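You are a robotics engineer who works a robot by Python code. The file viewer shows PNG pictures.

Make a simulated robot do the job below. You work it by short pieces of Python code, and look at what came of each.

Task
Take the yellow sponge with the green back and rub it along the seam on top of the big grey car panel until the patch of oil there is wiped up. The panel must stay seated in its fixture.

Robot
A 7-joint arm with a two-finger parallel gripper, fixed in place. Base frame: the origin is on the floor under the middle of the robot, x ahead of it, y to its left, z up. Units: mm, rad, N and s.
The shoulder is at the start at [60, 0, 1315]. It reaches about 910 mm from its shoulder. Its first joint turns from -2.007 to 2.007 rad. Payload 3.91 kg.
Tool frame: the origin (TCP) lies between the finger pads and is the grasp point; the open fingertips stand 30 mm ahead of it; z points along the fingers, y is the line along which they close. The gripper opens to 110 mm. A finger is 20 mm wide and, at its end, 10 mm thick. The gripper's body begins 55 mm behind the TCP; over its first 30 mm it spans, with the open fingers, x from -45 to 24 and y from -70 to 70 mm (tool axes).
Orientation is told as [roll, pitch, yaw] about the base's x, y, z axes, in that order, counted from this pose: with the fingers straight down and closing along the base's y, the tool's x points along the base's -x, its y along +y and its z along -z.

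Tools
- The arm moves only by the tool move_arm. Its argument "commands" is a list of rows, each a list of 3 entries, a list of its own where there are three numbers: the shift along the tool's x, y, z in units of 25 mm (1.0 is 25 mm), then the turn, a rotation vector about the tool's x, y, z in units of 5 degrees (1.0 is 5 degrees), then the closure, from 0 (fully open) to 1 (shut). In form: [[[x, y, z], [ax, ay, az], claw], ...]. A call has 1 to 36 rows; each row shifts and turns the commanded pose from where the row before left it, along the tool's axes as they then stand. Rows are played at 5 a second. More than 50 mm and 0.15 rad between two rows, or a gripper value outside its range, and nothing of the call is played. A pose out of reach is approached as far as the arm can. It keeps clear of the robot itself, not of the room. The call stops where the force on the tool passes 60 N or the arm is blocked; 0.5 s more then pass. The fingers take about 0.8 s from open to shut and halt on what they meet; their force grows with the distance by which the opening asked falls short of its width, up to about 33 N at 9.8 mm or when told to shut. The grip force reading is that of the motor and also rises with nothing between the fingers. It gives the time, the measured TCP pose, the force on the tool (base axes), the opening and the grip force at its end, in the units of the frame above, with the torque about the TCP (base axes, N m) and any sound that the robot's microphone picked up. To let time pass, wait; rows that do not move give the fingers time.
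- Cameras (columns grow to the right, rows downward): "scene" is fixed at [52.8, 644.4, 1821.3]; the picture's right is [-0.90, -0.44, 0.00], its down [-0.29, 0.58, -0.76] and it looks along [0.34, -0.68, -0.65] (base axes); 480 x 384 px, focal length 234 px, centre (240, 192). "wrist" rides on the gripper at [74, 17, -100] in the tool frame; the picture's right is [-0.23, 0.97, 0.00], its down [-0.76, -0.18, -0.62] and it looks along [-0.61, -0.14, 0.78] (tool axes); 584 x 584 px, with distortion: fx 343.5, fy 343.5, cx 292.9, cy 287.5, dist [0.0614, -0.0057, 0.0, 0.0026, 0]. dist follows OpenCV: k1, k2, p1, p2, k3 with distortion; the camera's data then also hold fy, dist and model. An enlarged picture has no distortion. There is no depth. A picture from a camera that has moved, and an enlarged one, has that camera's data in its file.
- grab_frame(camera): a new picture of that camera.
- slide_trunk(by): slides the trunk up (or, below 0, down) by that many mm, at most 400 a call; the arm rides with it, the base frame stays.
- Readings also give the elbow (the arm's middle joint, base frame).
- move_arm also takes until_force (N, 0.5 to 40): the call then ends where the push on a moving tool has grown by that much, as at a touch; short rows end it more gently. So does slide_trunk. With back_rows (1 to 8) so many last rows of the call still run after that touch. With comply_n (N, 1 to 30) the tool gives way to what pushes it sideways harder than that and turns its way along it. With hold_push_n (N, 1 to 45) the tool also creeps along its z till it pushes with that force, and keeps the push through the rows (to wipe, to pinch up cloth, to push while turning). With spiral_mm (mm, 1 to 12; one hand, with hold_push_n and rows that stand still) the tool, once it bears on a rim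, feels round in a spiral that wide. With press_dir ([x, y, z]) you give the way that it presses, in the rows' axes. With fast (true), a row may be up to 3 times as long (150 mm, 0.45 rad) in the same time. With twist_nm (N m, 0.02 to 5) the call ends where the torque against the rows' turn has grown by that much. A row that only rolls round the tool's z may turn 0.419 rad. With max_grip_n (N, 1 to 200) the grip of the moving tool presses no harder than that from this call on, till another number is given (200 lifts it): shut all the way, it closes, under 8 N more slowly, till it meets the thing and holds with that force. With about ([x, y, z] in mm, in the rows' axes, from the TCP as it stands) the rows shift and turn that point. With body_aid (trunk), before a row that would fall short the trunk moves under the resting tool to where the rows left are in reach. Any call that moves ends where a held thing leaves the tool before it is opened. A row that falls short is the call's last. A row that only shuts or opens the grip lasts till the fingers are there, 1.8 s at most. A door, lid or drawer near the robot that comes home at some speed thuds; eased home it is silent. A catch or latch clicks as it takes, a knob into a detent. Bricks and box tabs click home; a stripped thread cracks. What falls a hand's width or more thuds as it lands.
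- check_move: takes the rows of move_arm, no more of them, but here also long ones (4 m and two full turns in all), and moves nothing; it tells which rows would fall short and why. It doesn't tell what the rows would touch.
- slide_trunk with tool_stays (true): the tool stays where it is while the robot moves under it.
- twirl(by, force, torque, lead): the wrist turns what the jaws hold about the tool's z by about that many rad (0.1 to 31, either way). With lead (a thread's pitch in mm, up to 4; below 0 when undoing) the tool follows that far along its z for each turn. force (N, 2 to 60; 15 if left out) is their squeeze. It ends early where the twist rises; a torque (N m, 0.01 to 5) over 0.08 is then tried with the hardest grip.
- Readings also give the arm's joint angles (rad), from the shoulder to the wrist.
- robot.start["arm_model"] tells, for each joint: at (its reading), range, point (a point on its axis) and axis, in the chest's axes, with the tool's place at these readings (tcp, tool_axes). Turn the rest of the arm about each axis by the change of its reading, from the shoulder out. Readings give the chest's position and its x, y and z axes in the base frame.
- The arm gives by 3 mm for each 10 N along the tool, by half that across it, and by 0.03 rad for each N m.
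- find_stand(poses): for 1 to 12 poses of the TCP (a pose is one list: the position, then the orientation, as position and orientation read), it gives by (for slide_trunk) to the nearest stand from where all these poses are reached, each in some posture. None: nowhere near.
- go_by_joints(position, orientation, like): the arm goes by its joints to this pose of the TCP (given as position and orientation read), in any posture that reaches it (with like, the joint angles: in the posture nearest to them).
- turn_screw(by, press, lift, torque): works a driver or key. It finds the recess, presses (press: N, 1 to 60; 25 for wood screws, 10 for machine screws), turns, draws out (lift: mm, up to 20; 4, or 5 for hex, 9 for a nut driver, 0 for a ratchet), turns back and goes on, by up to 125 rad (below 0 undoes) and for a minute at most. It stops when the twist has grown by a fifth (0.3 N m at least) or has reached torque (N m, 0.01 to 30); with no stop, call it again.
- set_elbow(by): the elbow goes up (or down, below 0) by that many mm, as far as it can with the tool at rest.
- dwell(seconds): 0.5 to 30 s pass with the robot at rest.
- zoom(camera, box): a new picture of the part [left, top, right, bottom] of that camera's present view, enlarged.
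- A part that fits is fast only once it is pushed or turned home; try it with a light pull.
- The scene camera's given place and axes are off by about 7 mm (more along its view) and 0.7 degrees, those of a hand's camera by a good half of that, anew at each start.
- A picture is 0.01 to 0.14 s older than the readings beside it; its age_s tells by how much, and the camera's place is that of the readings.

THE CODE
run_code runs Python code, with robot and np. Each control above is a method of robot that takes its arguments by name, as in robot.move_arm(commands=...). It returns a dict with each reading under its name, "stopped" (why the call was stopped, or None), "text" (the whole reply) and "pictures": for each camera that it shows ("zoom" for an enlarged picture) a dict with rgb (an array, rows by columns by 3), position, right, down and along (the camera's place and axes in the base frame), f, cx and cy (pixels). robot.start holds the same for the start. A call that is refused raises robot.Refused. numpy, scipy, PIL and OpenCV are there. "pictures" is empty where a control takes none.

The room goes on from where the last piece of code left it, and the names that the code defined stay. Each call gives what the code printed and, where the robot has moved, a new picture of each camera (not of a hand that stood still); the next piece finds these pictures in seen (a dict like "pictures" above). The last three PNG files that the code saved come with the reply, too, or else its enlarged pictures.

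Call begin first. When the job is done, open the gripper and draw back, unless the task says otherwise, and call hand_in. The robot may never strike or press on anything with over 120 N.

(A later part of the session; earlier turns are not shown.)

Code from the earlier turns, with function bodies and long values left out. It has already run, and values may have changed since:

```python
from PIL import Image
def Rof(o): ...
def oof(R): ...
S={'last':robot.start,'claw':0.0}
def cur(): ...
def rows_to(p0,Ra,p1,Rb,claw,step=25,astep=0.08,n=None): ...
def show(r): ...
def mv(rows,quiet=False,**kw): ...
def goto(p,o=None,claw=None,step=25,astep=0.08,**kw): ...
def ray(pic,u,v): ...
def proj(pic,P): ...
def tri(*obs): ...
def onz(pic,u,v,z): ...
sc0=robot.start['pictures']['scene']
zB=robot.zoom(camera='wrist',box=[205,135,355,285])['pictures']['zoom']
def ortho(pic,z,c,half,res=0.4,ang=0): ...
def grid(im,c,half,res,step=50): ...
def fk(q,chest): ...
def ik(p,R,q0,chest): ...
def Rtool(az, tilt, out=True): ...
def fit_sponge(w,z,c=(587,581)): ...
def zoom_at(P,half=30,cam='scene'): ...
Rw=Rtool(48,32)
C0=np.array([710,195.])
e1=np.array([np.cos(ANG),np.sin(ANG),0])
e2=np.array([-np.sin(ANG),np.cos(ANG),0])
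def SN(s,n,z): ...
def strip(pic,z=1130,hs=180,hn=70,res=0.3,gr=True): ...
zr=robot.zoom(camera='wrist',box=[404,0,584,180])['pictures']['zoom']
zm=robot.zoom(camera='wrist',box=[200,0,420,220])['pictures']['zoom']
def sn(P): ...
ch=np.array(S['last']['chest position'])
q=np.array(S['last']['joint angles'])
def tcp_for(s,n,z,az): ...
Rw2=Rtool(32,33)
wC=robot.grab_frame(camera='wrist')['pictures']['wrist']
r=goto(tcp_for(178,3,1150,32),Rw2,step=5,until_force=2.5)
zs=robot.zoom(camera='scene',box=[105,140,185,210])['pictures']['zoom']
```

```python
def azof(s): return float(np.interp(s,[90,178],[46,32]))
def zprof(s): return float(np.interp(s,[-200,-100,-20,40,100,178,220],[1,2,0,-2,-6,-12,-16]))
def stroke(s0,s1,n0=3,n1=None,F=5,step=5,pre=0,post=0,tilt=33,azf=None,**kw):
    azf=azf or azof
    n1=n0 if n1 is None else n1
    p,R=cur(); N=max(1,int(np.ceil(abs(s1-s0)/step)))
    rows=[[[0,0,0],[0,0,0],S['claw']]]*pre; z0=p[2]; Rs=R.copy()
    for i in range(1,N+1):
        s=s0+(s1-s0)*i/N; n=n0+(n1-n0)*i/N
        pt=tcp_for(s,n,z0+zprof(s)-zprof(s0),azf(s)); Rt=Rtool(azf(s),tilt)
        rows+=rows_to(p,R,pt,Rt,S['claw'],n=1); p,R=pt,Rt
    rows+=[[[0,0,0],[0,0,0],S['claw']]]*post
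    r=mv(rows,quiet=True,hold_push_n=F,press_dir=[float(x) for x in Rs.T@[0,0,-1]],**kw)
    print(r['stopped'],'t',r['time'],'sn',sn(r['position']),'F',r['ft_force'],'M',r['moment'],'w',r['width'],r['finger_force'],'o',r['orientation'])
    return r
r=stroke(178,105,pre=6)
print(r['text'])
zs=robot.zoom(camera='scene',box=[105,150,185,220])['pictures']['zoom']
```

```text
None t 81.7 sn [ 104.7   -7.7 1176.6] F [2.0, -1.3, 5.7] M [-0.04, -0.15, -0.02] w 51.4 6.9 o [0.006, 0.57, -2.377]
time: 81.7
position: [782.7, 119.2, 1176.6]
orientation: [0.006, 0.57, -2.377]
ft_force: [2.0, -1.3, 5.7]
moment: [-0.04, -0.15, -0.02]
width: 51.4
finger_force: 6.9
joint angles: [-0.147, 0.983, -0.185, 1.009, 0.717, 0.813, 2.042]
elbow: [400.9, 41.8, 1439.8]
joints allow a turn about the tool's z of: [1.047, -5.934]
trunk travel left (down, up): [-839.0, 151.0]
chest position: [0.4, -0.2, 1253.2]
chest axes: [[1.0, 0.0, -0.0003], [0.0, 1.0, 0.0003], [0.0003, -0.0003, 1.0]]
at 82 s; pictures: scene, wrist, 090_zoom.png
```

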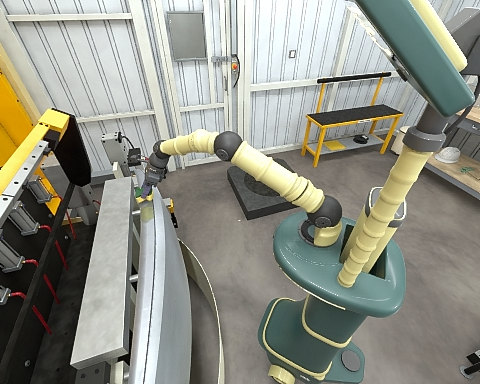

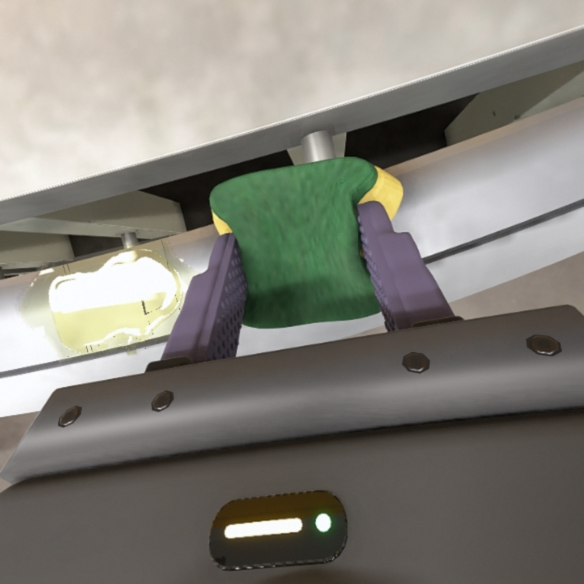

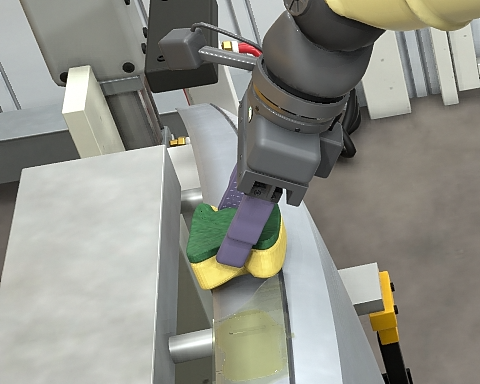

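```python
r=stroke(105,25,step=4)
r=stroke(25,-95,step=3.5)
zs=robot.zoom(camera='scene',box=[105,170,185,240])['pictures']['zoom']
zr=robot.zoom(camera='wrist',box=[384,140,584,340])['pictures']['zoom']
```

```text
None t 86.1 sn [  23.2   -8.3 1178.9] F [1.8, -2.0, 4.0] M [-0.03, -0.13, -0.05] w 51.4 7.5 o [0.003, 0.577, -2.336]
None t 93.6 sn [ -92.3   -6.6 1179.4] F [1.4, -1.9, 3.5] M [-0.05, -0.16, -0.05] w 51.3 7.0 o [0.001, 0.577, -2.338]
at 94 s; pictures: scene, wrist, 094_zoom.png, 095_zoom.png
```

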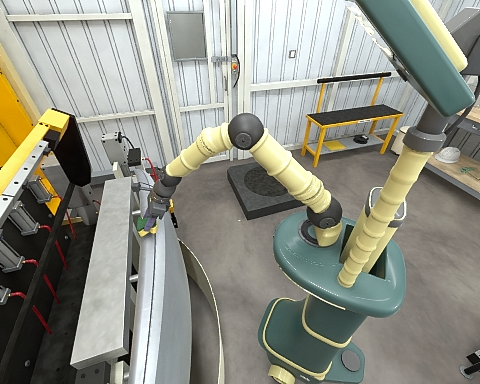

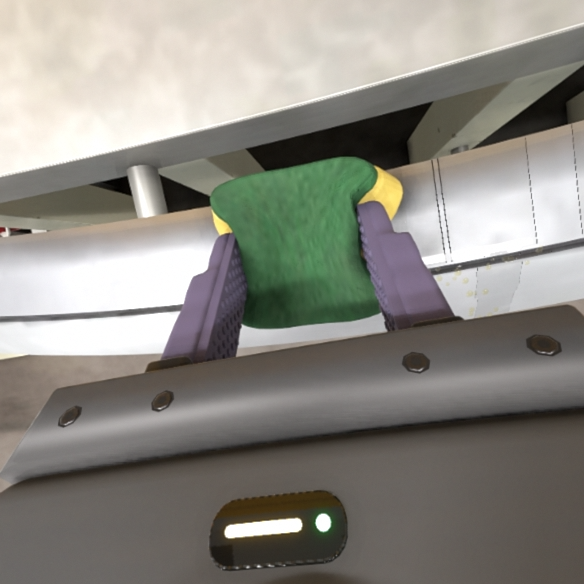

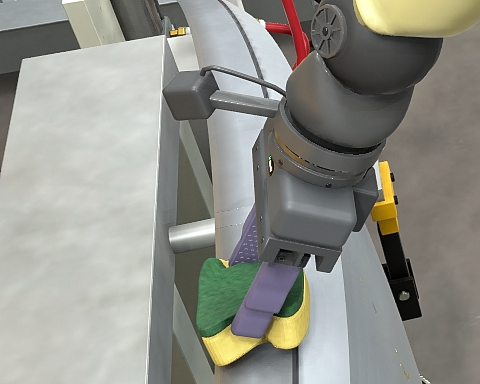

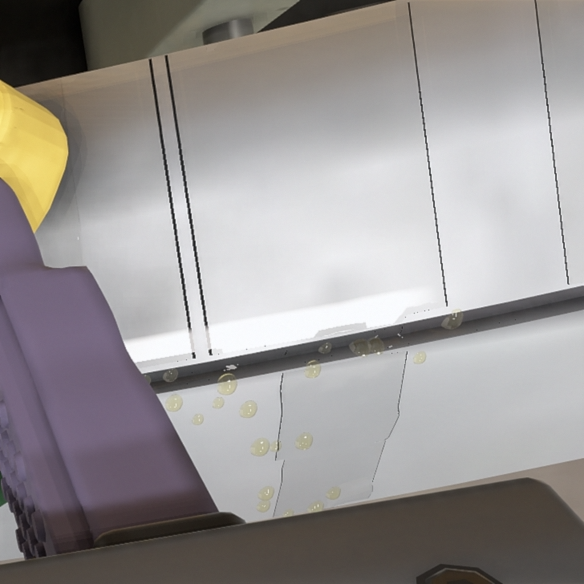

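```python
p,R=cur()
r=goto(p+[0,0,40],step=10,quiet=True)
r=goto(SN(-20,-140,1240),Rw,step=25)
wD=robot.grab_frame(camera='wrist')['pictures']['wrist']
zm=robot.zoom(camera='wrist',box=[180,0,440,200])['pictures']['zoom']
zs=robot.zoom(camera='scene',box=[125,185,205,265])['pictures']['zoom']
```

```text
{'stopped': None, 'time': 99.6, 'position': [602.4, 104.1, 1240.5], 'orientation': [-0.007, 0.56, -2.306], 'ft_force': [-0.8, 0.0, -0.5], 'moment': [0.03, 0.03, 0.0], 'width': 50.3, 'finger_force': 4.8, 'joint angles': [-0.119, 0.463, -0.096, 1.805, 0.81, 0.623, 1.735], 'elbow': [267.7, 21.6, 1584.8]}
at 100 s; pictures: scene, wrist, 100_zoom.png, 101_zoom.png
```

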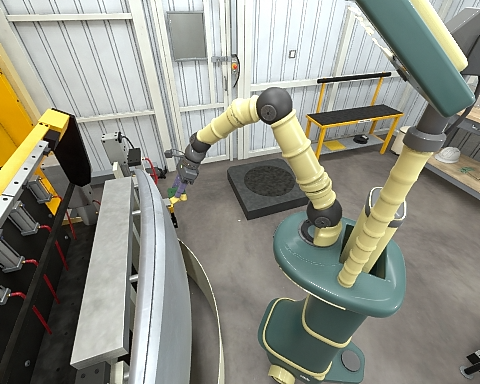

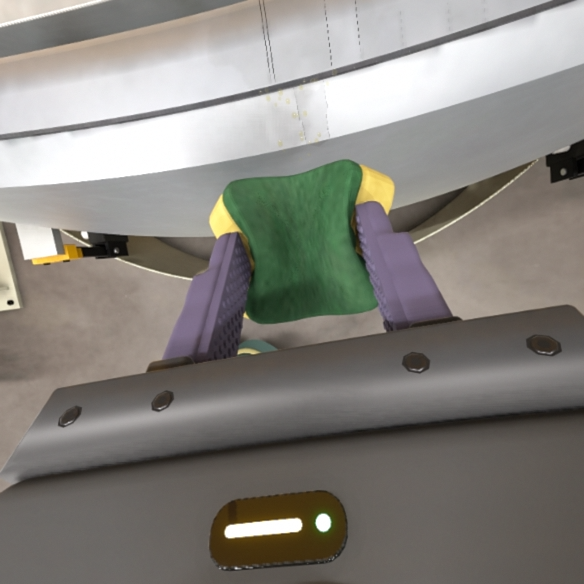

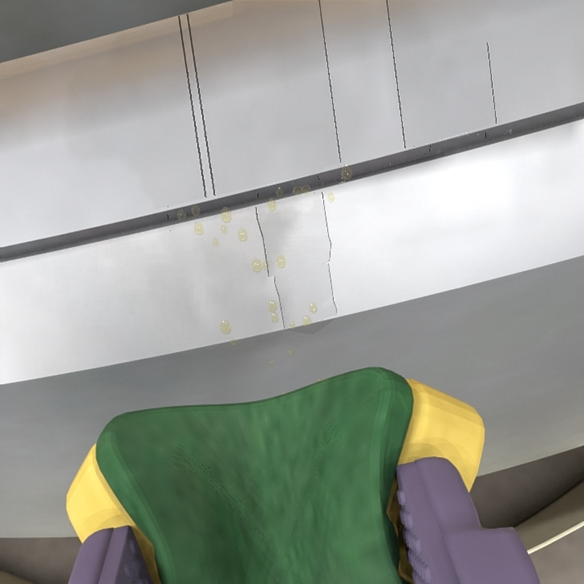

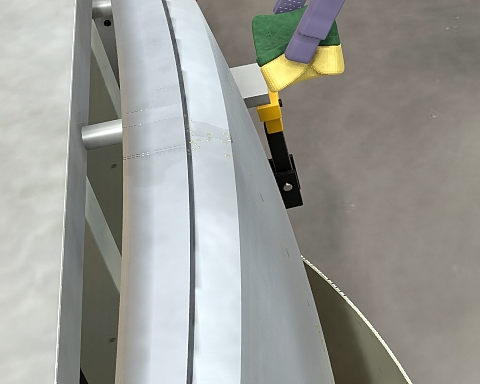

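```python
for a,b in [((248,408),(242,236)),((175,402),(199,229)),((260,447),(257,266)),((304,441),(281,262)),((419,357),(331,197)),((266,493),(272,306)),((333,492),(313,308)),((453,320),(346,174)),((194,357),(205,196)),((446,305),(340,161)),((150,60),(179,15)),((283,372),(257,207)),((406,352),(323,193))]:
    t=tri((zr,*a),(zm,*b));print(sn(t[0]),t[1])
zn=robot.zoom(camera='wrist',box=[245,65,355,175])['pictures']['zoom']
zs=robot.zoom(camera='scene',box=[140,195,204,259])['pictures']['zoom']
```

```text
[ -18.4  -31.3 1119.8] [1.6, 1.6]
[ -30.4  -27.2 1122. ] [1.5, 1.5]
[ -16.1  -39.1 1115.4] [1.4, 1.4]
[  -8.8  -39.7 1115.4] [1.4, 1.4]
[   8.6  -28.3 1122.4] [1.3, 1.3]
[ -14.3  -49.2 1108.1] [1.4, 1.4]
[  -1.9  -52.  1105.7] [1.3, 1.3]
[  14.   -23.5 1123.4] [1.6, 1.6]
[ -26.7  -20.  1124.8] [1.4, 1.4]
[  12.8  -20.5 1125. ] [1.4, 1.4]
[ -24.3   29.1 1124.8] [1.3, 1.3]
[ -12.6  -25.9 1122.8] [1.3, 1.3]
[   6.6  -26.9 1123. ] [1.3, 1.3]
at 103 s; pictures: 103_zoom.png, 104_zoom.png
```

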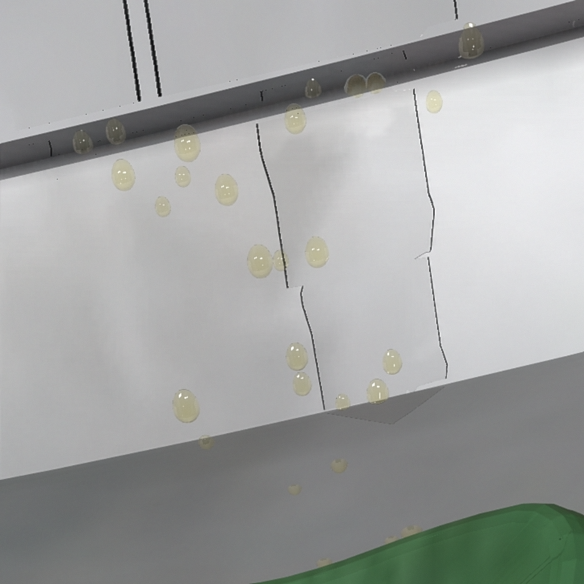

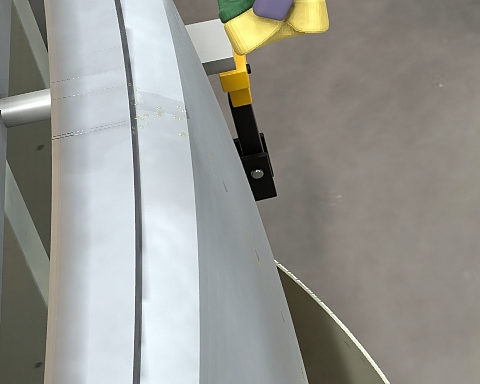

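```python
r=goto(tcp_for(-110,4,1240,46),Rtool(46,33),step=25,quiet=True)
r=goto(tcp_for(-110,4,1198,46),Rtool(46,33),step=15,quiet=True)
r=goto(tcp_for(-110,4,1175,46),Rtool(46,33),step=4,until_force=2.5)
r=stroke(-110,30,n0=4,pre=4,step=5,F=5.5)
r=stroke(30,180,n0=4,n1=6,step=5,F=5.5)
r=stroke(180,30,n0=6,n1=2,step=5,F=5.5)
r=stroke(30,-120,n0=2,step=5,F=5.5)
zr=robot.zoom(camera='wrist',box=[384,120,584,320])['pictures']['zoom']
```

```text
{'stopped': "stopped in row 5: the force on the tool changed by as much as was asked; the commanded pose now lies on the row's line, as far along as the tool got", 'time': 109.7, 'position': [624.4, 263.7, 1188.1], 'orientation': [-0.001, 0.571, -2.337], 'ft_force': [0.3, 0.1, 1.0], 'moment': [-0.02, -0.01, 0.0], 'width': 50.7, 'finger_force': 5.5, 'joint angles': [-0.424, 0.646, -0.096, 1.66, 0.785, 0.421, 2.04], 'elbow': [299.6, 101.9, 1542.6]}
None t 116.6 sn [  28.1   -7.1 1177.4] F [-0.7, 1.3, 4.8] M [0.14, 0.0, 0.02] w 51.1 7.5 o [-0.004, 0.577, -2.348]
None t 123.1 sn [ 177.7   -2.4 1168.4] F [-1.9, 1.1, 4.7] M [0.11, 0.03, 0.0] w 51.1 7.9 o [-0.002, 0.576, -2.58]
None t 129.6 sn [  33.8   -9.3 1173.8] F [1.9, -1.4, 5.4] M [-0.06, -0.13, -0.02] w 51.5 7.9 o [0.015, 0.578, -2.337]
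None t 136.0 sn [-122.1  -10.2 1176.7] F [1.7, -1.4, 5.2] M [-0.05, -0.16, -0.02] w 51.3 7.6 o [0.001, 0.578, -2.338]
at 136 s; pictures: scene, wrist, 112_zoom.png
```

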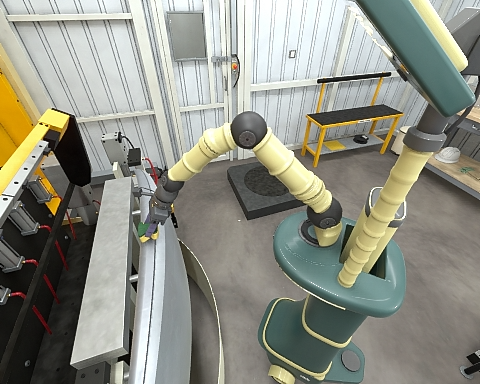

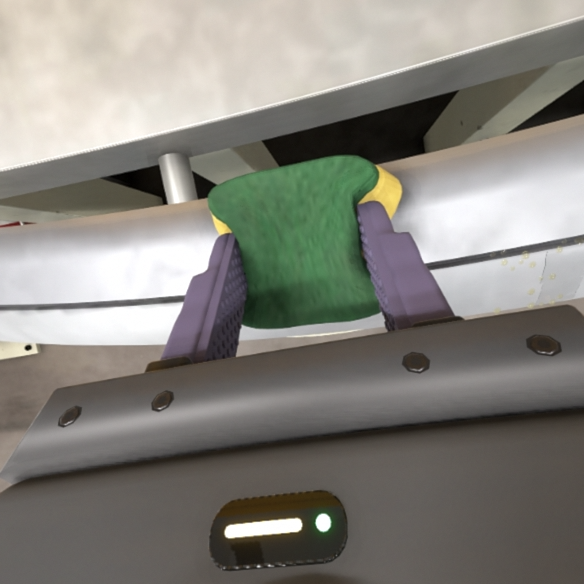

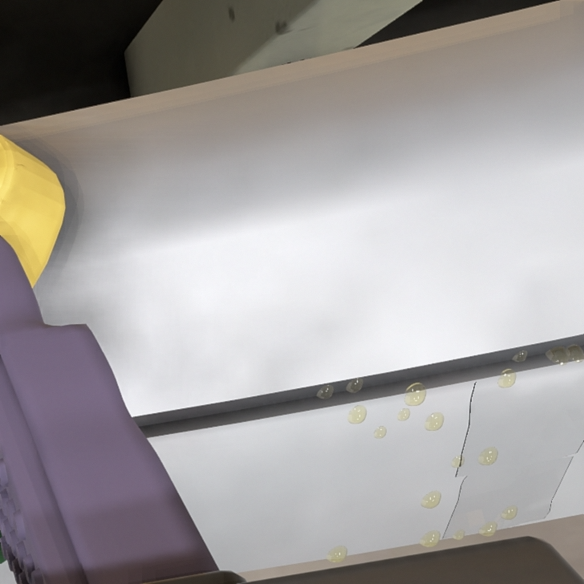

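```python
K=np.array([0,0,1.])
def frame(phi,az=48):
    u=np.array([np.cos(np.radians(az)),np.sin(np.radians(az)),0]);f=np.radians(phi)
    return -np.sin(f)*u+np.cos(f)*K, np.cos(f)*u+np.sin(f)*K
def seamoff(s): return float(np.interp(s,[-180,-100,-40,20,80,170],[8,3.5,1,0,0.5,4]))
def pose2(s,n,z,phi,h,az=48):
    N,T=frame(phi,az); return SN(s,n+seamoff(s),z+zprof(s))+h*N-10*T
def stroke2(s0,s1,phi,F=5,step=5,pre=0,az=48):
    p,R=cur();N,T=frame(phi,az);Rt=Rtool(az,33+phi)
    M=max(1,int(np.ceil(abs(s1-s0)/step)));rows=[[[0,0,0],[0,0,0],S['claw']]]*pre;Rs=R.copy()
    off=p-pose2(s0,S['n'],S['z'],phi,0,az); h=off@N
    for i in range(1,M+1):
        pt=pose2(s0+(s1-s0)*i/M,S['n'],S['z'],phi,h,az)
        rows+=rows_to(p,R,pt,Rt,S['claw'],n=1);p,R=pt,Rt
    r=mv(rows,quiet=True,hold_push_n=F,press_dir=[float(x) for x in Rs.T@(-N)])
    h=(np.array(r['position'])-pose2(s1,S['n'],S['z'],phi,0,az))@N
    print(r['stopped'],'t',r['time'],'sn',sn(r['position']),'h',round(h,1),'F',r['ft_force'],'w',r['width'],r['finger_force'],'q',r['joint angles'])
    return r
p,R=cur(); r=goto(p+[0,0,30],step=10,quiet=True)
S['n'],S['z']=-24,1124;phi=16
r=goto(pose2(-85,S['n'],S['z'],phi,82),Rtool(48,33+phi),step=12,astep=0.05)
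r=goto(pose2(-85,S['n'],S['z'],phi,50),Rtool(48,33+phi),step=4,until_force=2.5)
r=stroke2(-85,65,phi,F=5.5,pre=4)
r=stroke2(65,-100,phi,F=5.5)
zr=robot.zoom(camera='wrist',box=[384,140,584,340])['pictures']['zoom']
zs=robot.zoom(camera='scene',box=[120,190,200,260])['pictures']['zoom']
```

```text
{'stopped': None, 'time': 138.8, 'position': [610.1, 211.7, 1201.2], 'orientation': [0.007, 0.851, -2.298], 'ft_force': [-0.4, -0.4, -1.4], 'moment': [-0.01, -0.03, 0.01], 'width': 50.5, 'finger_force': 5.2, 'joint angles': [0.443, 0.789, 0.962, 1.93, 1.155, -0.108, 1.22], 'elbow': [334.5, -97.8, 1512.5]}
{'stopped': "stopped in row 7: the force on the tool changed by as much as was asked; the commanded pose now lies on the row's line, as far along as the tool got", 'time': 140.7, 'position': [613.8, 216.3, 1182.0], 'orientation': [-0.003, 0.855, -2.31], 'ft_force': [0.1, -0.4, 1.2], 'moment': [0.05, 0.0, 0.0], 'width': 50.7, 'finger_force': 5.6, 'joint angles': [0.466, 0.888, 1.031, 1.922, 1.115, -0.192, 1.197], 'elbow': [353.4, -111.7, 1481.5]}
None t 148.0 sn [  63.8  -47.8 1171.9] h 56.2 F [-1.9, 0.5, 4.3] w 51.1 6.8 q [0.225, 0.853, 0.377, 1.501, 1.004, 0.421, 1.393]
None t 155.0 sn [ -97.  -44. 1172.] h 50.7 F [0.0, -3.1, 5.2] w 51.1 7.8 q [0.475, 0.956, 1.1, 1.943, 1.052, -0.293, 1.215]
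at 155 s; pictures: scene, wrist, 119_zoom.png, 120_zoom.png
```

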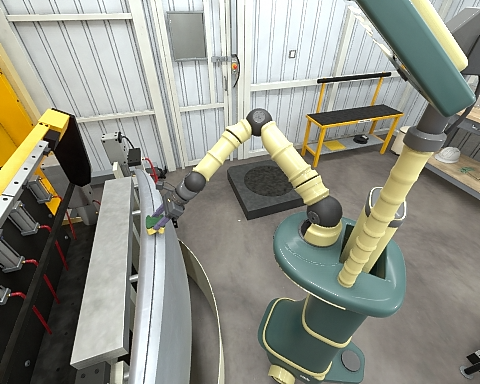

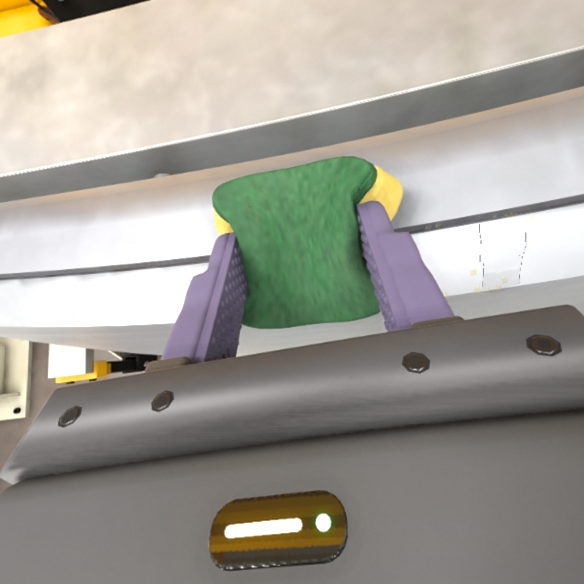

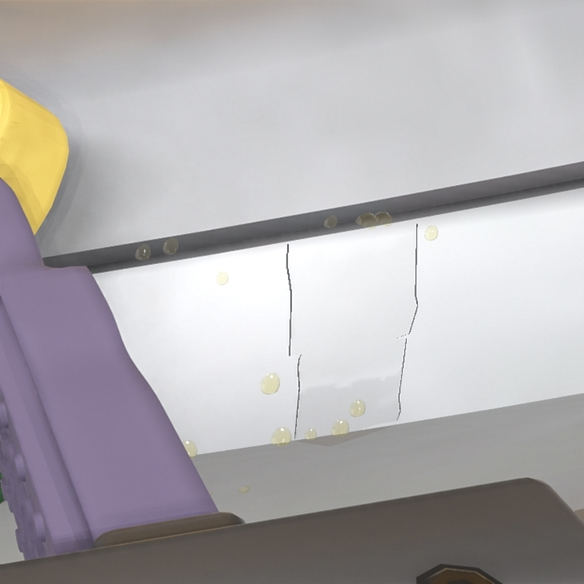

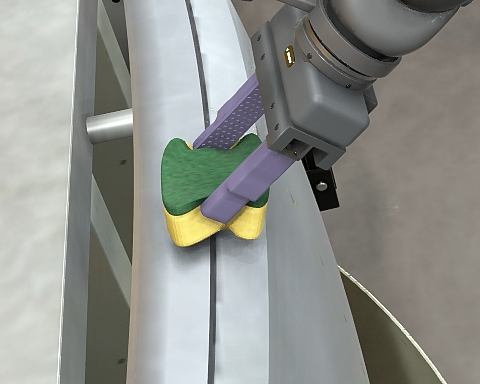

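```python
p,R=cur(); r=goto(p+frame(16)[0]*40,step=10,quiet=True)
r=robot.slide_trunk(by=-170,tool_stays=True);S['last']=r;show(r)
S['n'],S['z']=-41,1113.5;phi=33
r=goto(pose2(-85,S['n'],S['z'],phi,85),Rtool(48,33+phi),step=12,astep=0.05)
```

```text
{'stopped': None, 'time': 160.4, 'position': [600.6, 219.0, 1208.2], 'orientation': [0.004, 0.854, -2.3], 'ft_force': [-0.7, 0.3, 0.4], 'moment': [0.02, -0.01, -0.01], 'width': 50.5, 'finger_force': 4.5, 'joint angles': [-0.072, 0.311, 0.211, 1.716, 0.815, 0.517, 1.951], 'elbow': [213.3, 20.9, 1445.0]}
{'stopped': None, 'time': 161.9, 'position': [584.7, 182.2, 1179.0], 'orientation': [-0.005, 1.15, -2.308], 'ft_force': [-0.2, 0.7, -0.2], 'moment': [0.04, -0.02, -0.01], 'width': 50.5, 'finger_force': 5.1, 'joint angles': [0.29, 0.321, 0.487, 2.026, 1.82, 0.538, 0.827], 'elbow': [212.5, -27.0, 1443.8]}
at 162 s; pictures: scene, wrist
```

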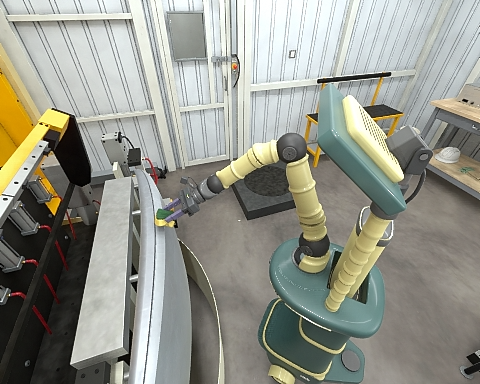

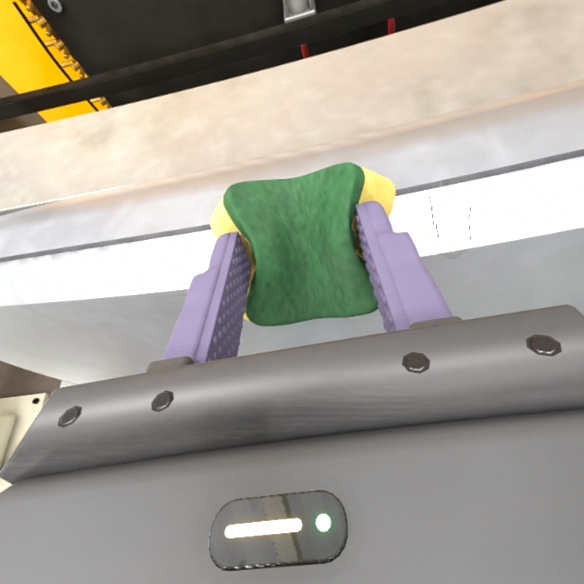

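```python
r=goto(pose2(-85,S['n'],S['z'],phi,50),Rtool(48,33+phi),step=4,until_force=2.5)
r=stroke2(-85,60,phi,F=5,pre=4)
r=stroke2(60,-75,phi,F=5)
r=stroke2(-75,55,phi,F=5)
r=stroke2(55,-100,phi,F=5)
zr=robot.zoom(camera='wrist',box=[384,140,584,340])['pictures']['zoom']
zs=robot.zoom(camera='scene',box=[120,190,200,260])['pictures']['zoom']
```

```text
{'stopped': "stopped in row 8: the force on the tool changed by as much as was asked; the commanded pose now lies on the row's line, as far along as the tool got", 'time': 164.1, 'position': [593.6, 192.9, 1162.8], 'orientation': [-0.007, 1.151, -2.309], 'ft_force': [-1.5, -0.4, 1.9], 'moment': [0.0, -0.01, 0.03], 'width': 50.7, 'finger_force': 6.1, 'joint angles': [0.253, 0.375, 0.478, 2.012, 1.899, 0.52, 0.735], 'elbow': [230.8, -28.5, 1436.9]}
None t 171.1 sn [  59.   -80.3 1153.6] h 58.0 F [-3.7, -0.8, 3.7] w 51.1 6.7 q [0.335, 0.607, 0.375, 1.632, 1.442, 0.648, 1.08]
None t 176.9 sn [ -69.1  -77.2 1154.4] h 54.2 F [0.6, -5.2, 4.3] w 51.2 7.2 q [0.251, 0.405, 0.464, 1.995, 1.922, 0.515, 0.693]
None t 182.5 sn [  45.2  -75.9 1149.9] h 52.2 F [-7.5, 1.5, 3.6] w 51.3 7.4 q [0.326, 0.606, 0.384, 1.642, 1.431, 0.646, 1.087]
None t 189.1 sn [ -93.4  -73.7 1153.5] h 51.6 F [-0.5, -3.8, 5.1] w 51.3 7.6 q [0.211, 0.384, 0.466, 2.04, 2.04, 0.508, 0.604]
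at 189 s; pictures: scene, wrist, 131_zoom.png, 132_zoom.png
```

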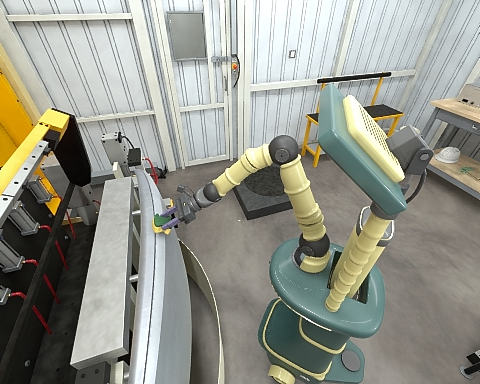

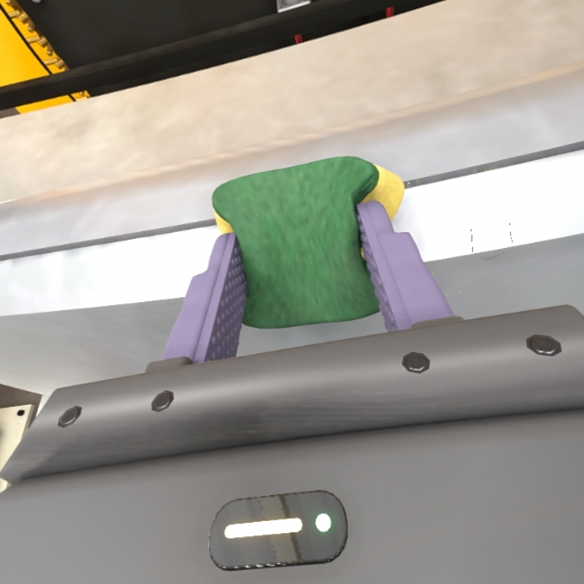

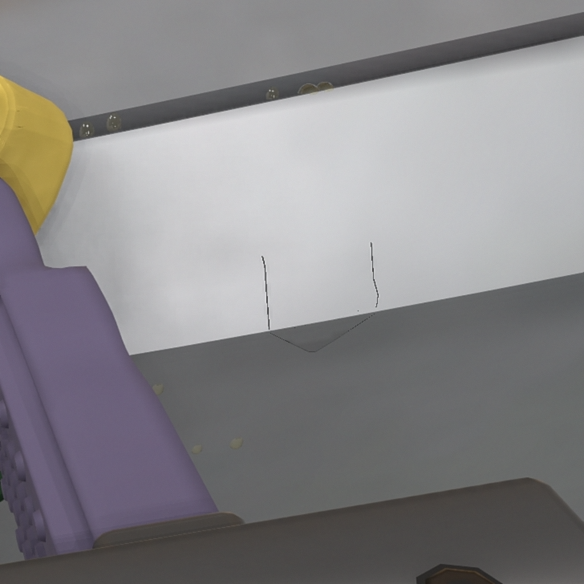

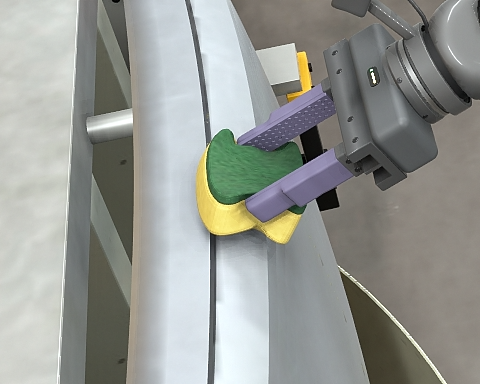

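```python
p,R=cur(); r=goto(p+frame(33)[0]*35,step=10,quiet=True)
S['n'],S['z']=-57,1102;phi=46
r=goto(pose2(-70,S['n'],S['z'],phi,85),Rtool(48,33+phi),step=12,astep=0.05)
zf=robot.zoom(camera='wrist',box=[384,180,584,380])['pictures']['zoom']
r=goto(pose2(-70,S['n'],S['z'],phi,50),Rtool(48,33+phi),step=4,until_force=2.5)
r=stroke2(-70,50,phi,F=4.5,pre=4)
r=stroke2(50,-60,phi,F=4.5)
r=stroke2(-60,50,phi,F=4.5)
r=stroke2(50,-90,phi,F=4.5)
zr=robot.zoom(camera='wrist',box=[384,140,584,340])['pictures']['zoom']
zs=robot.zoom(camera='scene',box=[120,190,200,260])['pictures']['zoom']
```

```text
{'stopped': None, 'time': 191.8, 'position': [573.9, 149.7, 1154.1], 'orientation': [-0.006, 1.377, -2.314], 'ft_force': [0.0, 0.3, 0.0], 'moment': [-0.01, 0.03, 0.03], 'width': 50.3, 'finger_force': 4.4, 'joint angles': [0.346, 0.403, 0.426, 2.187, 2.138, 0.881, 0.389], 'elbow': [238.2, -47.0, 1429.1]}
{'stopped': "stopped in row 8: the force on the tool changed by as much as was asked; the commanded pose now lies on the row's line, as far along as the tool got", 'time': 193.9, 'position': [588.0, 163.9, 1137.5], 'orientation': [0.007, 1.386, -2.294], 'ft_force': [-1.0, -1.2, 1.5], 'moment': [-0.01, -0.01, 0.0], 'width': 50.5, 'finger_force': 4.6, 'joint angles': [0.304, 0.471, 0.424, 2.154, 2.183, 0.88, 0.326], 'elbow': [263.2, -44.5, 1417.3]}
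None t 200.0 sn [  49.7 -104.8 1129.7] h 55.6 F [-4.6, -1.2, 2.1] w 51.0 6.1 q [0.401, 0.648, 0.377, 1.815, 1.845, 0.859, 0.604]
None t 204.9 sn [ -58.4  -99.5 1132.7] h 52.6 F [-0.9, -4.6, 2.6] w 51.1 6.7 q [0.302, 0.497, 0.419, 2.119, 2.178, 0.864, 0.332]
None t 209.7 sn [  48.3 -101.4 1130.4] h 53.7 F [-4.1, -1.4, 2.6] w 51.4 7.1 q [0.396, 0.649, 0.379, 1.805, 1.827, 0.85, 0.613]
None t 215.8 sn [ -87.9  -98.3 1132.8] h 52.1 F [-2.1, -3.5, 2.3] w 51.1 6.3 q [0.26, 0.466, 0.431, 2.192, 2.285, 0.881, 0.255]
at 216 s; pictures: scene, wrist, 136_zoom.png, 142_zoom.png, 143_zoom.png
```

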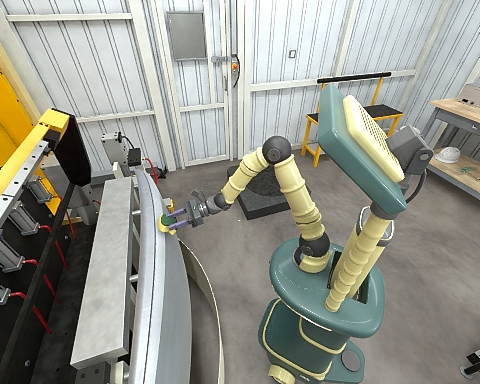

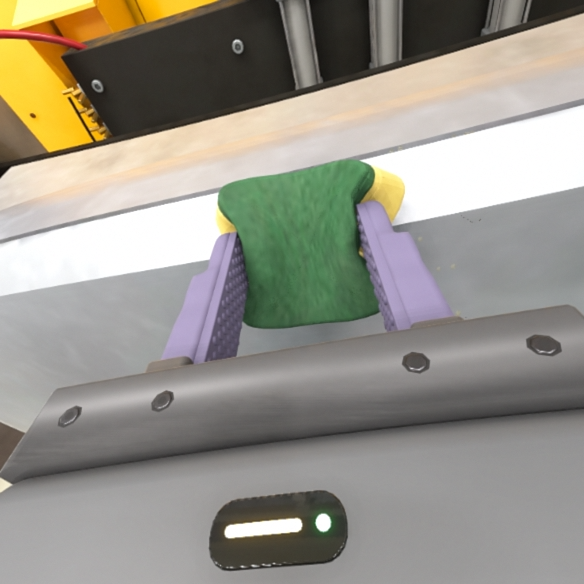

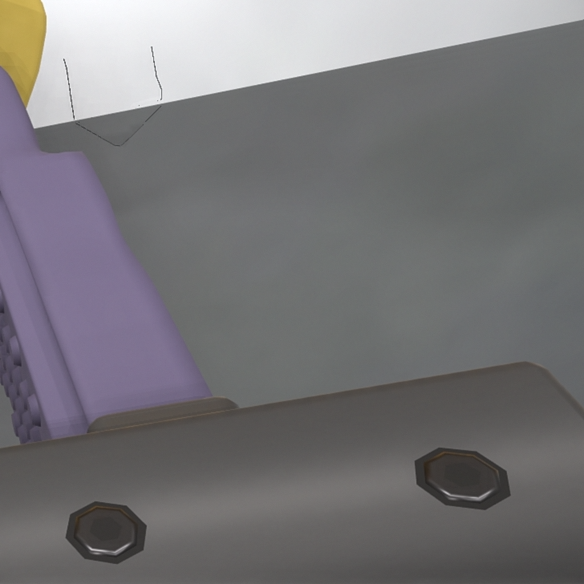

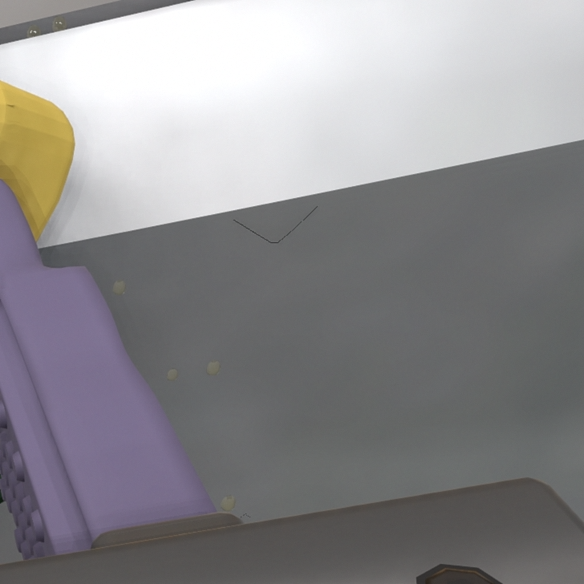

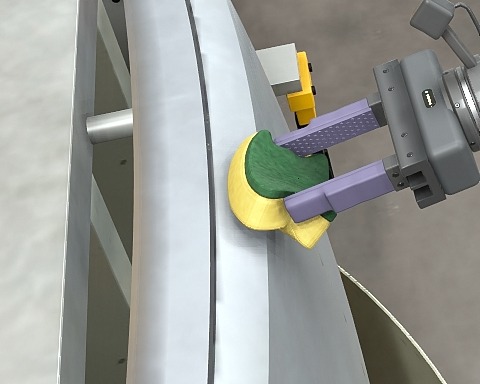

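```python
p,R=cur(); r=goto(p+frame(46)[0]*50,step=10,quiet=True)
r=goto(SN(-130,-170,1150),Rtool(48,62),step=15,astep=0.05)
f1=robot.zoom(camera='wrist',box=[384,130,584,330])['pictures']['zoom']
r=goto(SN(-10,-230,1130),Rtool(48,45),step=15,astep=0.05)
f2=robot.zoom(camera='wrist',box=[190,0,390,200])['pictures']['zoom']
zs=robot.zoom(camera='scene',box=[140,205,220,285])['pictures']['zoom']
```

```text
{'stopped': None, 'time': 219.0, 'position': [499.9, 155.7, 1150.3], 'orientation': [0.001, 1.078, -2.3], 'ft_force': [-0.3, -0.4, -0.4], 'moment': [0.01, 0.0, 0.05], 'width': 50.4, 'finger_force': 4.2, 'joint angles': [0.351, 0.159, 0.456, 2.313, 1.878, 0.628, 0.721], 'elbow': [156.4, -17.9, 1463.9]}
{'stopped': None, 'time': 221.4, 'position': [547.2, 30.1, 1132.2], 'orientation': [0.007, 0.786, -2.297], 'ft_force': [-0.7, 0.8, -0.1], 'moment': [0.02, -0.01, 0.02], 'width': 50.4, 'finger_force': 4.7, 'joint angles': [0.421, 0.272, 0.267, 2.019, 1.044, 0.677, 1.333], 'elbow': [191.7, -48.4, 1451.0]}
at 221 s; pictures: scene, wrist, 147_zoom.png, 149_zoom.png, 150_zoom.png
```

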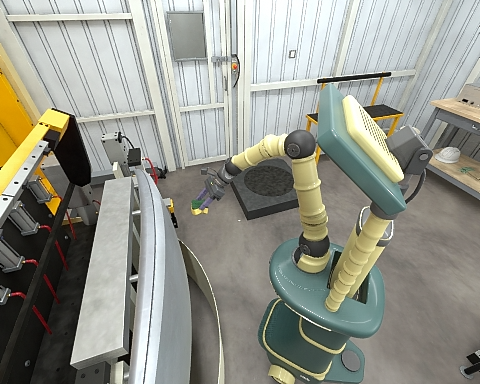

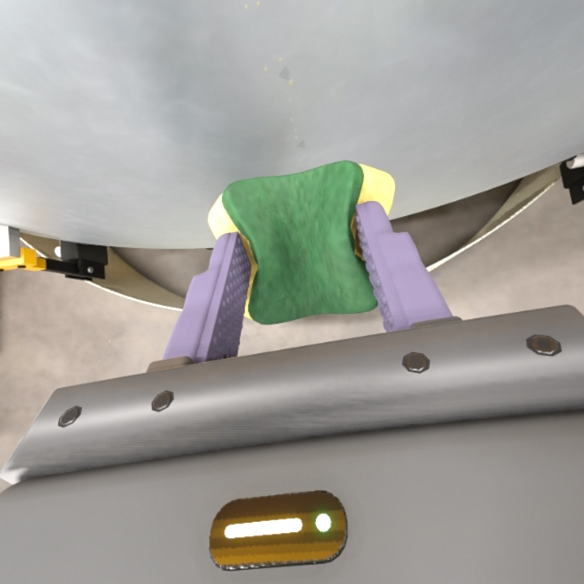

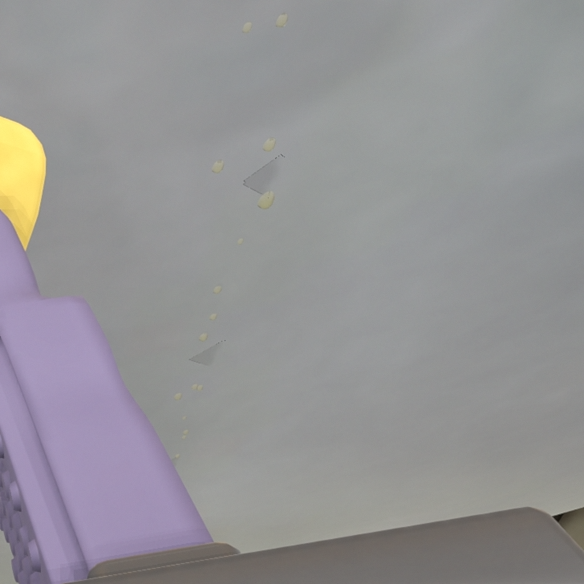

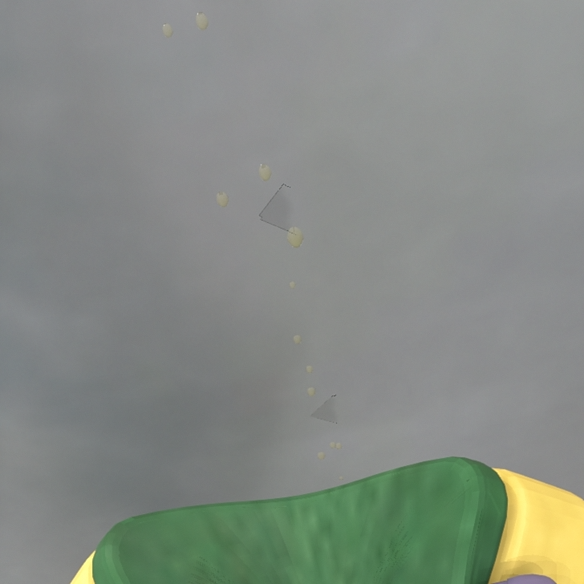

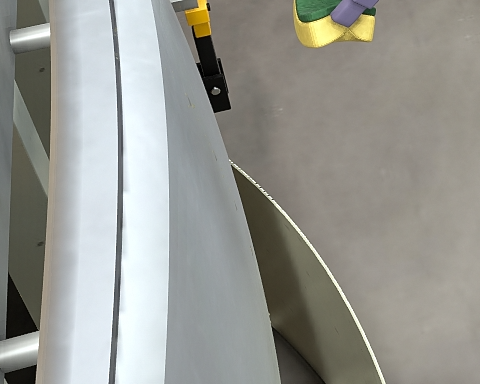

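```python
D=[]
for a,b in [((247,27),(167,30)),((282,20),(201,20)),((269,145),(264,171)),((218,166),(222,199)),((265,200),(295,237)),((240,241),(291,284)),((217,289),(296,338)),((213,316),(308,369)),((202,337),(310,391)),((194,386),(332,444)),((178,396),(320,455)),((186,419),(340,477))]:
    t=tri((f1,*a),(f2,*b));D.append(sn(t[0]));print(sn(t[0]),t[1])
ch=np.array(S['last']['chest position']);q=np.array(S['last']['joint angles']);print(ch,q)
```

```text
[ -20.5  -58.4 1070.5] [1.5, 1.5]
[ -13.3  -58.8 1070.8] [1.5, 1.5]
[  -8.2  -64.4 1033.6] [1.3, 1.3]
[ -19.8  -64.7 1029.1] [1.5, 1.5]
[  -4.6  -66.8 1012.2] [1.5, 1.5]
[ -8.5 -69.3 997.9] [1.4, 1.4]
[-11.  -71.6 976.9] [1.3, 1.3]
[ -9.8 -73.4 963.1] [1.5, 1.5]
[-11.  -74.1 951.6] [1.3, 1.3]
[ -8.4 -77.2 920.6] [1.4, 1.4]
[-13.4 -78.1 916.7] [1.3, 1.3]
[ -8.5 -80.7 901.3] [1.0, 1.0]
[ 1.0000e-01 -1.0000e-01  1.0862e+03] [0.421 0.272 0.267 2.019 1.044 0.677 1.333]
at 221 s; pictures: none, as the robot has not moved
```

```python
def nface(z): return float(np.interp(z,[850,900,950,1000,1035,1070,1100],[-86,-80.5,-74.3,-68.6,-64.2,-58.6,-55]))
for cz in (1086,950,850,750):
  for z in (1070,980,900):
    P=pose2(-10,nface(z),z,82,55)
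    q0=np.array([0.3,0.47,0.42,2.15,2.5,1.2,0.1])
    qq,e=ik(P,Rtool(48,115),q0,np.array([0,0,cz]));print(cz,z,qq,e,fk(qq,np.array([0,0,cz]))[2][[3,5]].round(0).tolist())
wE=seen['wrist']
print('clampL',tri((wD,83,243),(wE,72,266)),'clampR',tri((wD,560,168),(wE,572,178)))
print('skirt rim vs scene', [sn(onz(wE,130,291,z)) for z in (400,500,600)],[proj(sc0,onz(wE,130,291,z)).round(0).tolist() for z in (300,400,500,600,700)])
```

```text
1086 1070 [ 0.36  1.02  0.41  1.97  2.13  1.61 -0.03] 0.0 [[392.0, -109.0, 1260.0], [501.0, -22.0, 979.0]]
1086 980 [ 0.38  1.24  0.4   1.88  2.01  1.65 -0.13] 0.0 [[417.0, -127.0, 1180.0], [495.0, -29.0, 892.0]]
1086 900 [ 0.4   1.44  0.38  1.75  1.92  1.67 -0.18] 0.0 [[424.0, -139.0, 1102.0], [487.0, -40.0, 812.0]]
950 1070 [0.36 0.69 0.42 2.01 2.25 1.5  0.21] 0.0 [[321.0, -82.0, 1228.0], [502.0, -20.0, 979.0]]
950 980 [0.38 0.89 0.42 2.03 2.15 1.6  0.04] 0.0 [[366.0, -106.0, 1168.0], [493.0, -27.0, 893.0]]
950 900 [ 0.4   1.1   0.41  1.98  2.05  1.64 -0.09] 0.0 [[399.0, -127.0, 1096.0], [487.0, -34.0, 809.0]]
850 1070 [0.37 0.48 0.42 1.94 2.29 1.36 0.43] 0.0 [[261.0, -62.0, 1179.0], [502.0, -22.0, 982.0]]
850 980 [0.39 0.65 0.42 2.03 2.24 1.5  0.24] 0.0 [[308.0, -86.0, 1139.0], [495.0, -32.0, 892.0]]
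850 900 [0.4  0.84 0.42 2.06 2.16 1.59 0.07] 0.0 [[353.0, -107.0, 1084.0], [486.0, -34.0, 810.0]]
750 1070 [0.37 0.34 0.41 1.79 2.27 1.2  0.67] 0.0 [[216.0, -45.0, 1105.0], [503.0, -23.0, 980.0]]
750 980 [0.39 0.45 0.42 1.96 2.28 1.37 0.47] 0.0 [[250.0, -62.0, 1085.0], [494.0, -29.0, 890.0]]
750 900 [0.41 0.6  0.42 2.05 2.24 1.49 0.28] 0.0 [[293.0, -85.0, 1052.0], [487.0, -38.0, 809.0]]
clampL (array([190.9, 685.5, 420.1]), [12.2, 12.2]) clampR (array([ 969.8, -136.9,  611.2]), [6.6, 6.6])
skirt rim vs scene [array([-554.6,  -73.7,  400. ]), array([-488.9,  -94.4,  500. ]), array([-423.3, -115.1,  600. ])] [[[216.0, 421.0]], [[215.0, 397.0]], [[213.0, 373.0]], [[212.0, 349.0]], [[210.0, 323.0]]]
at 221 s; pictures: none, as the robot has not moved
```

```python
r=goto(SN(-60,-200,1120),Rtool(48,80),step=15,astep=0.05,quiet=True)
r=robot.slide_trunk(by=-150,tool_stays=True);S['last']=r;show(r)
phi=82;S['n'],S['z']=nface(1072),1072
r=goto(pose2(-70,S['n'],S['z'],phi,95),Rtool(48,33+phi),step=12,astep=0.05)
zs=robot.zoom(camera='scene',box=[130,190,250,286])['pictures']['zoom']
```

```text
{'stopped': None, 'time': 227.2, 'position': [531.4, 85.8, 1121.4], 'orientation': [0.005, 1.397, -2.303], 'ft_force': [0.7, -0.5, 0.2], 'moment': [0.0, 0.01, -0.02], 'width': 50.4, 'finger_force': 4.5, 'joint angles': [0.649, 0.106, 0.496, 2.143, 1.772, 0.977, 0.878], 'elbow': [130.5, -30.6, 1319.7]}
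{'stopped': None, 'time': 230.2, 'position': [555.7, 128.0, 1073.4], 'orientation': [-3.13, 1.135, 0.847], 'ft_force': [0.3, 0.1, -0.6], 'moment': [-0.01, -0.03, 0.02], 'width': 50.4, 'finger_force': 4.6, 'joint angles': [0.49, 0.565, 0.583, 2.257, 2.285, 1.522, 0.101], 'elbow': [275.4, -91.6, 1247.1]}
at 230 s; pictures: scene, wrist, 155_zoom.png
```

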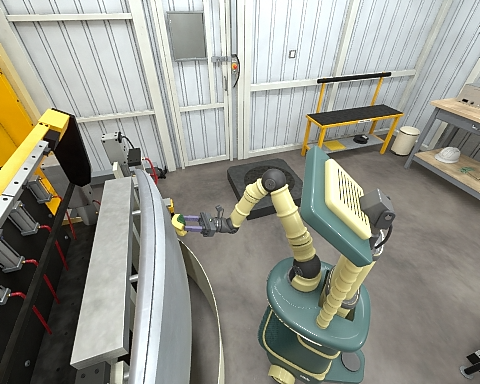

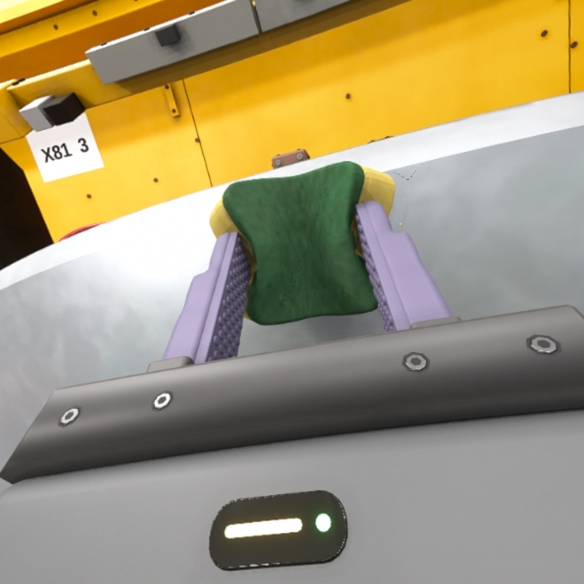

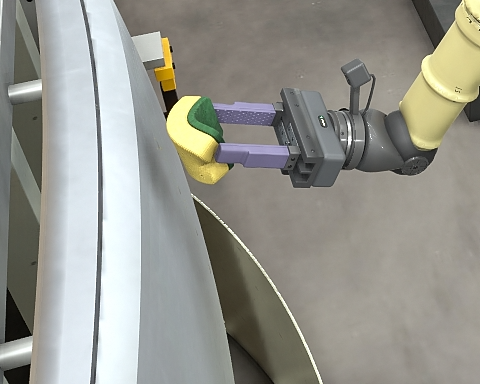

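```python
def face(path,F=4,step=6,pre=0):
    phi=82;N,T=frame(phi);Rt=Rtool(48,33+phi)
    for (s0,z0),(s1,z1) in zip(path[:-1],path[1:]):
        p,R=cur();Rs=R.copy()
        h=(p-pose2(s0,nface(z0),z0,phi,0))@N
        M=max(1,int(np.ceil(np.hypot(s1-s0,z1-z0)/step)));rows=[[[0,0,0],[0,0,0],S['claw']]]*pre;pre=0
        for i in range(1,M+1):
            z=z0+(z1-z0)*i/M
            pt=pose2(s0+(s1-s0)*i/M,nface(z),z,phi,h)
            rows+=rows_to(p,R,pt,Rt,S['claw'],n=1);p,R=pt,Rt
        r=mv(rows,quiet=True,hold_push_n=F,press_dir=[float(x) for x in Rs.T@(-N)])
        h=(np.array(r['position'])-pose2(s1,nface(z1),z1,phi,0))@N
        print(r['stopped'],'t',r['time'],'sn',sn(r['position']),'h',round(h,1),'F',r['ft_force'],'w',r['width'],r['finger_force'])
        if r['stopped'] or h<42 or r['finger_force']<3: print('halt');break
    return r
r=goto(pose2(-65,nface(1080),1080,phi,50),Rtool(48,33+phi),step=4,until_force=2.5)
r=face([(-65,1080),(45,1080),(-60,1070),(45,1050),(-60,1035),(45,1020),(-85,1010)],pre=4)
zr=robot.zoom(camera='wrist',box=[344,20,584,330])['pictures']['zoom']
zs=robot.zoom(camera='scene',box=[130,190,250,286])['pictures']['zoom']
```

```text
{'stopped': "stopped in row 11: the force on the tool changed by as much as was asked; the commanded pose now lies on the row's line, as far along as the tool got", 'time': 232.9, 'position': [582.2, 152.7, 1077.6], 'orientation': [-3.131, 1.136, 0.846], 'ft_force': [-2.6, -0.9, 0.1], 'moment': [0.02, 0.01, 0.03], 'width': 50.4, 'finger_force': 5.2, 'joint angles': [0.431, 0.599, 0.599, 2.164, 2.33, 1.456, 0.103], 'elbow': [291.8, -83.2, 1239.1]}
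None t 238.0 sn [  45.2 -117.1 1078.5] h 59.5 F [-3.4, -2.4, -0.3] w 51.1 6.3
None t 242.0 sn [ -57.6 -116.1 1067.8] h 58.3 F [-1.3, -4.3, 0.3] w 51.1 6.0
None t 246.1 sn [  42.6 -117.7 1046.6] h 55.4 F [-5.0, -2.2, 0.4] w 50.9 6.7
None t 250.2 sn [ -57.  -119.7 1032.1] h 56.2 F [-1.5, -3.8, 0.2] w 50.8 6.3
None t 254.2 sn [  42.1 -121.  1016.6] h 54.5 F [-3.8, -1.2, 1.0] w 51.1 6.2
None t 259.0 sn [ -82.6 -121.6 1010.1] h 56.4 F [-0.9, -3.6, 0.4] w 50.7 6.1
at 259 s; pictures: scene, wrist, 164_zoom.png, 165_zoom.png
```

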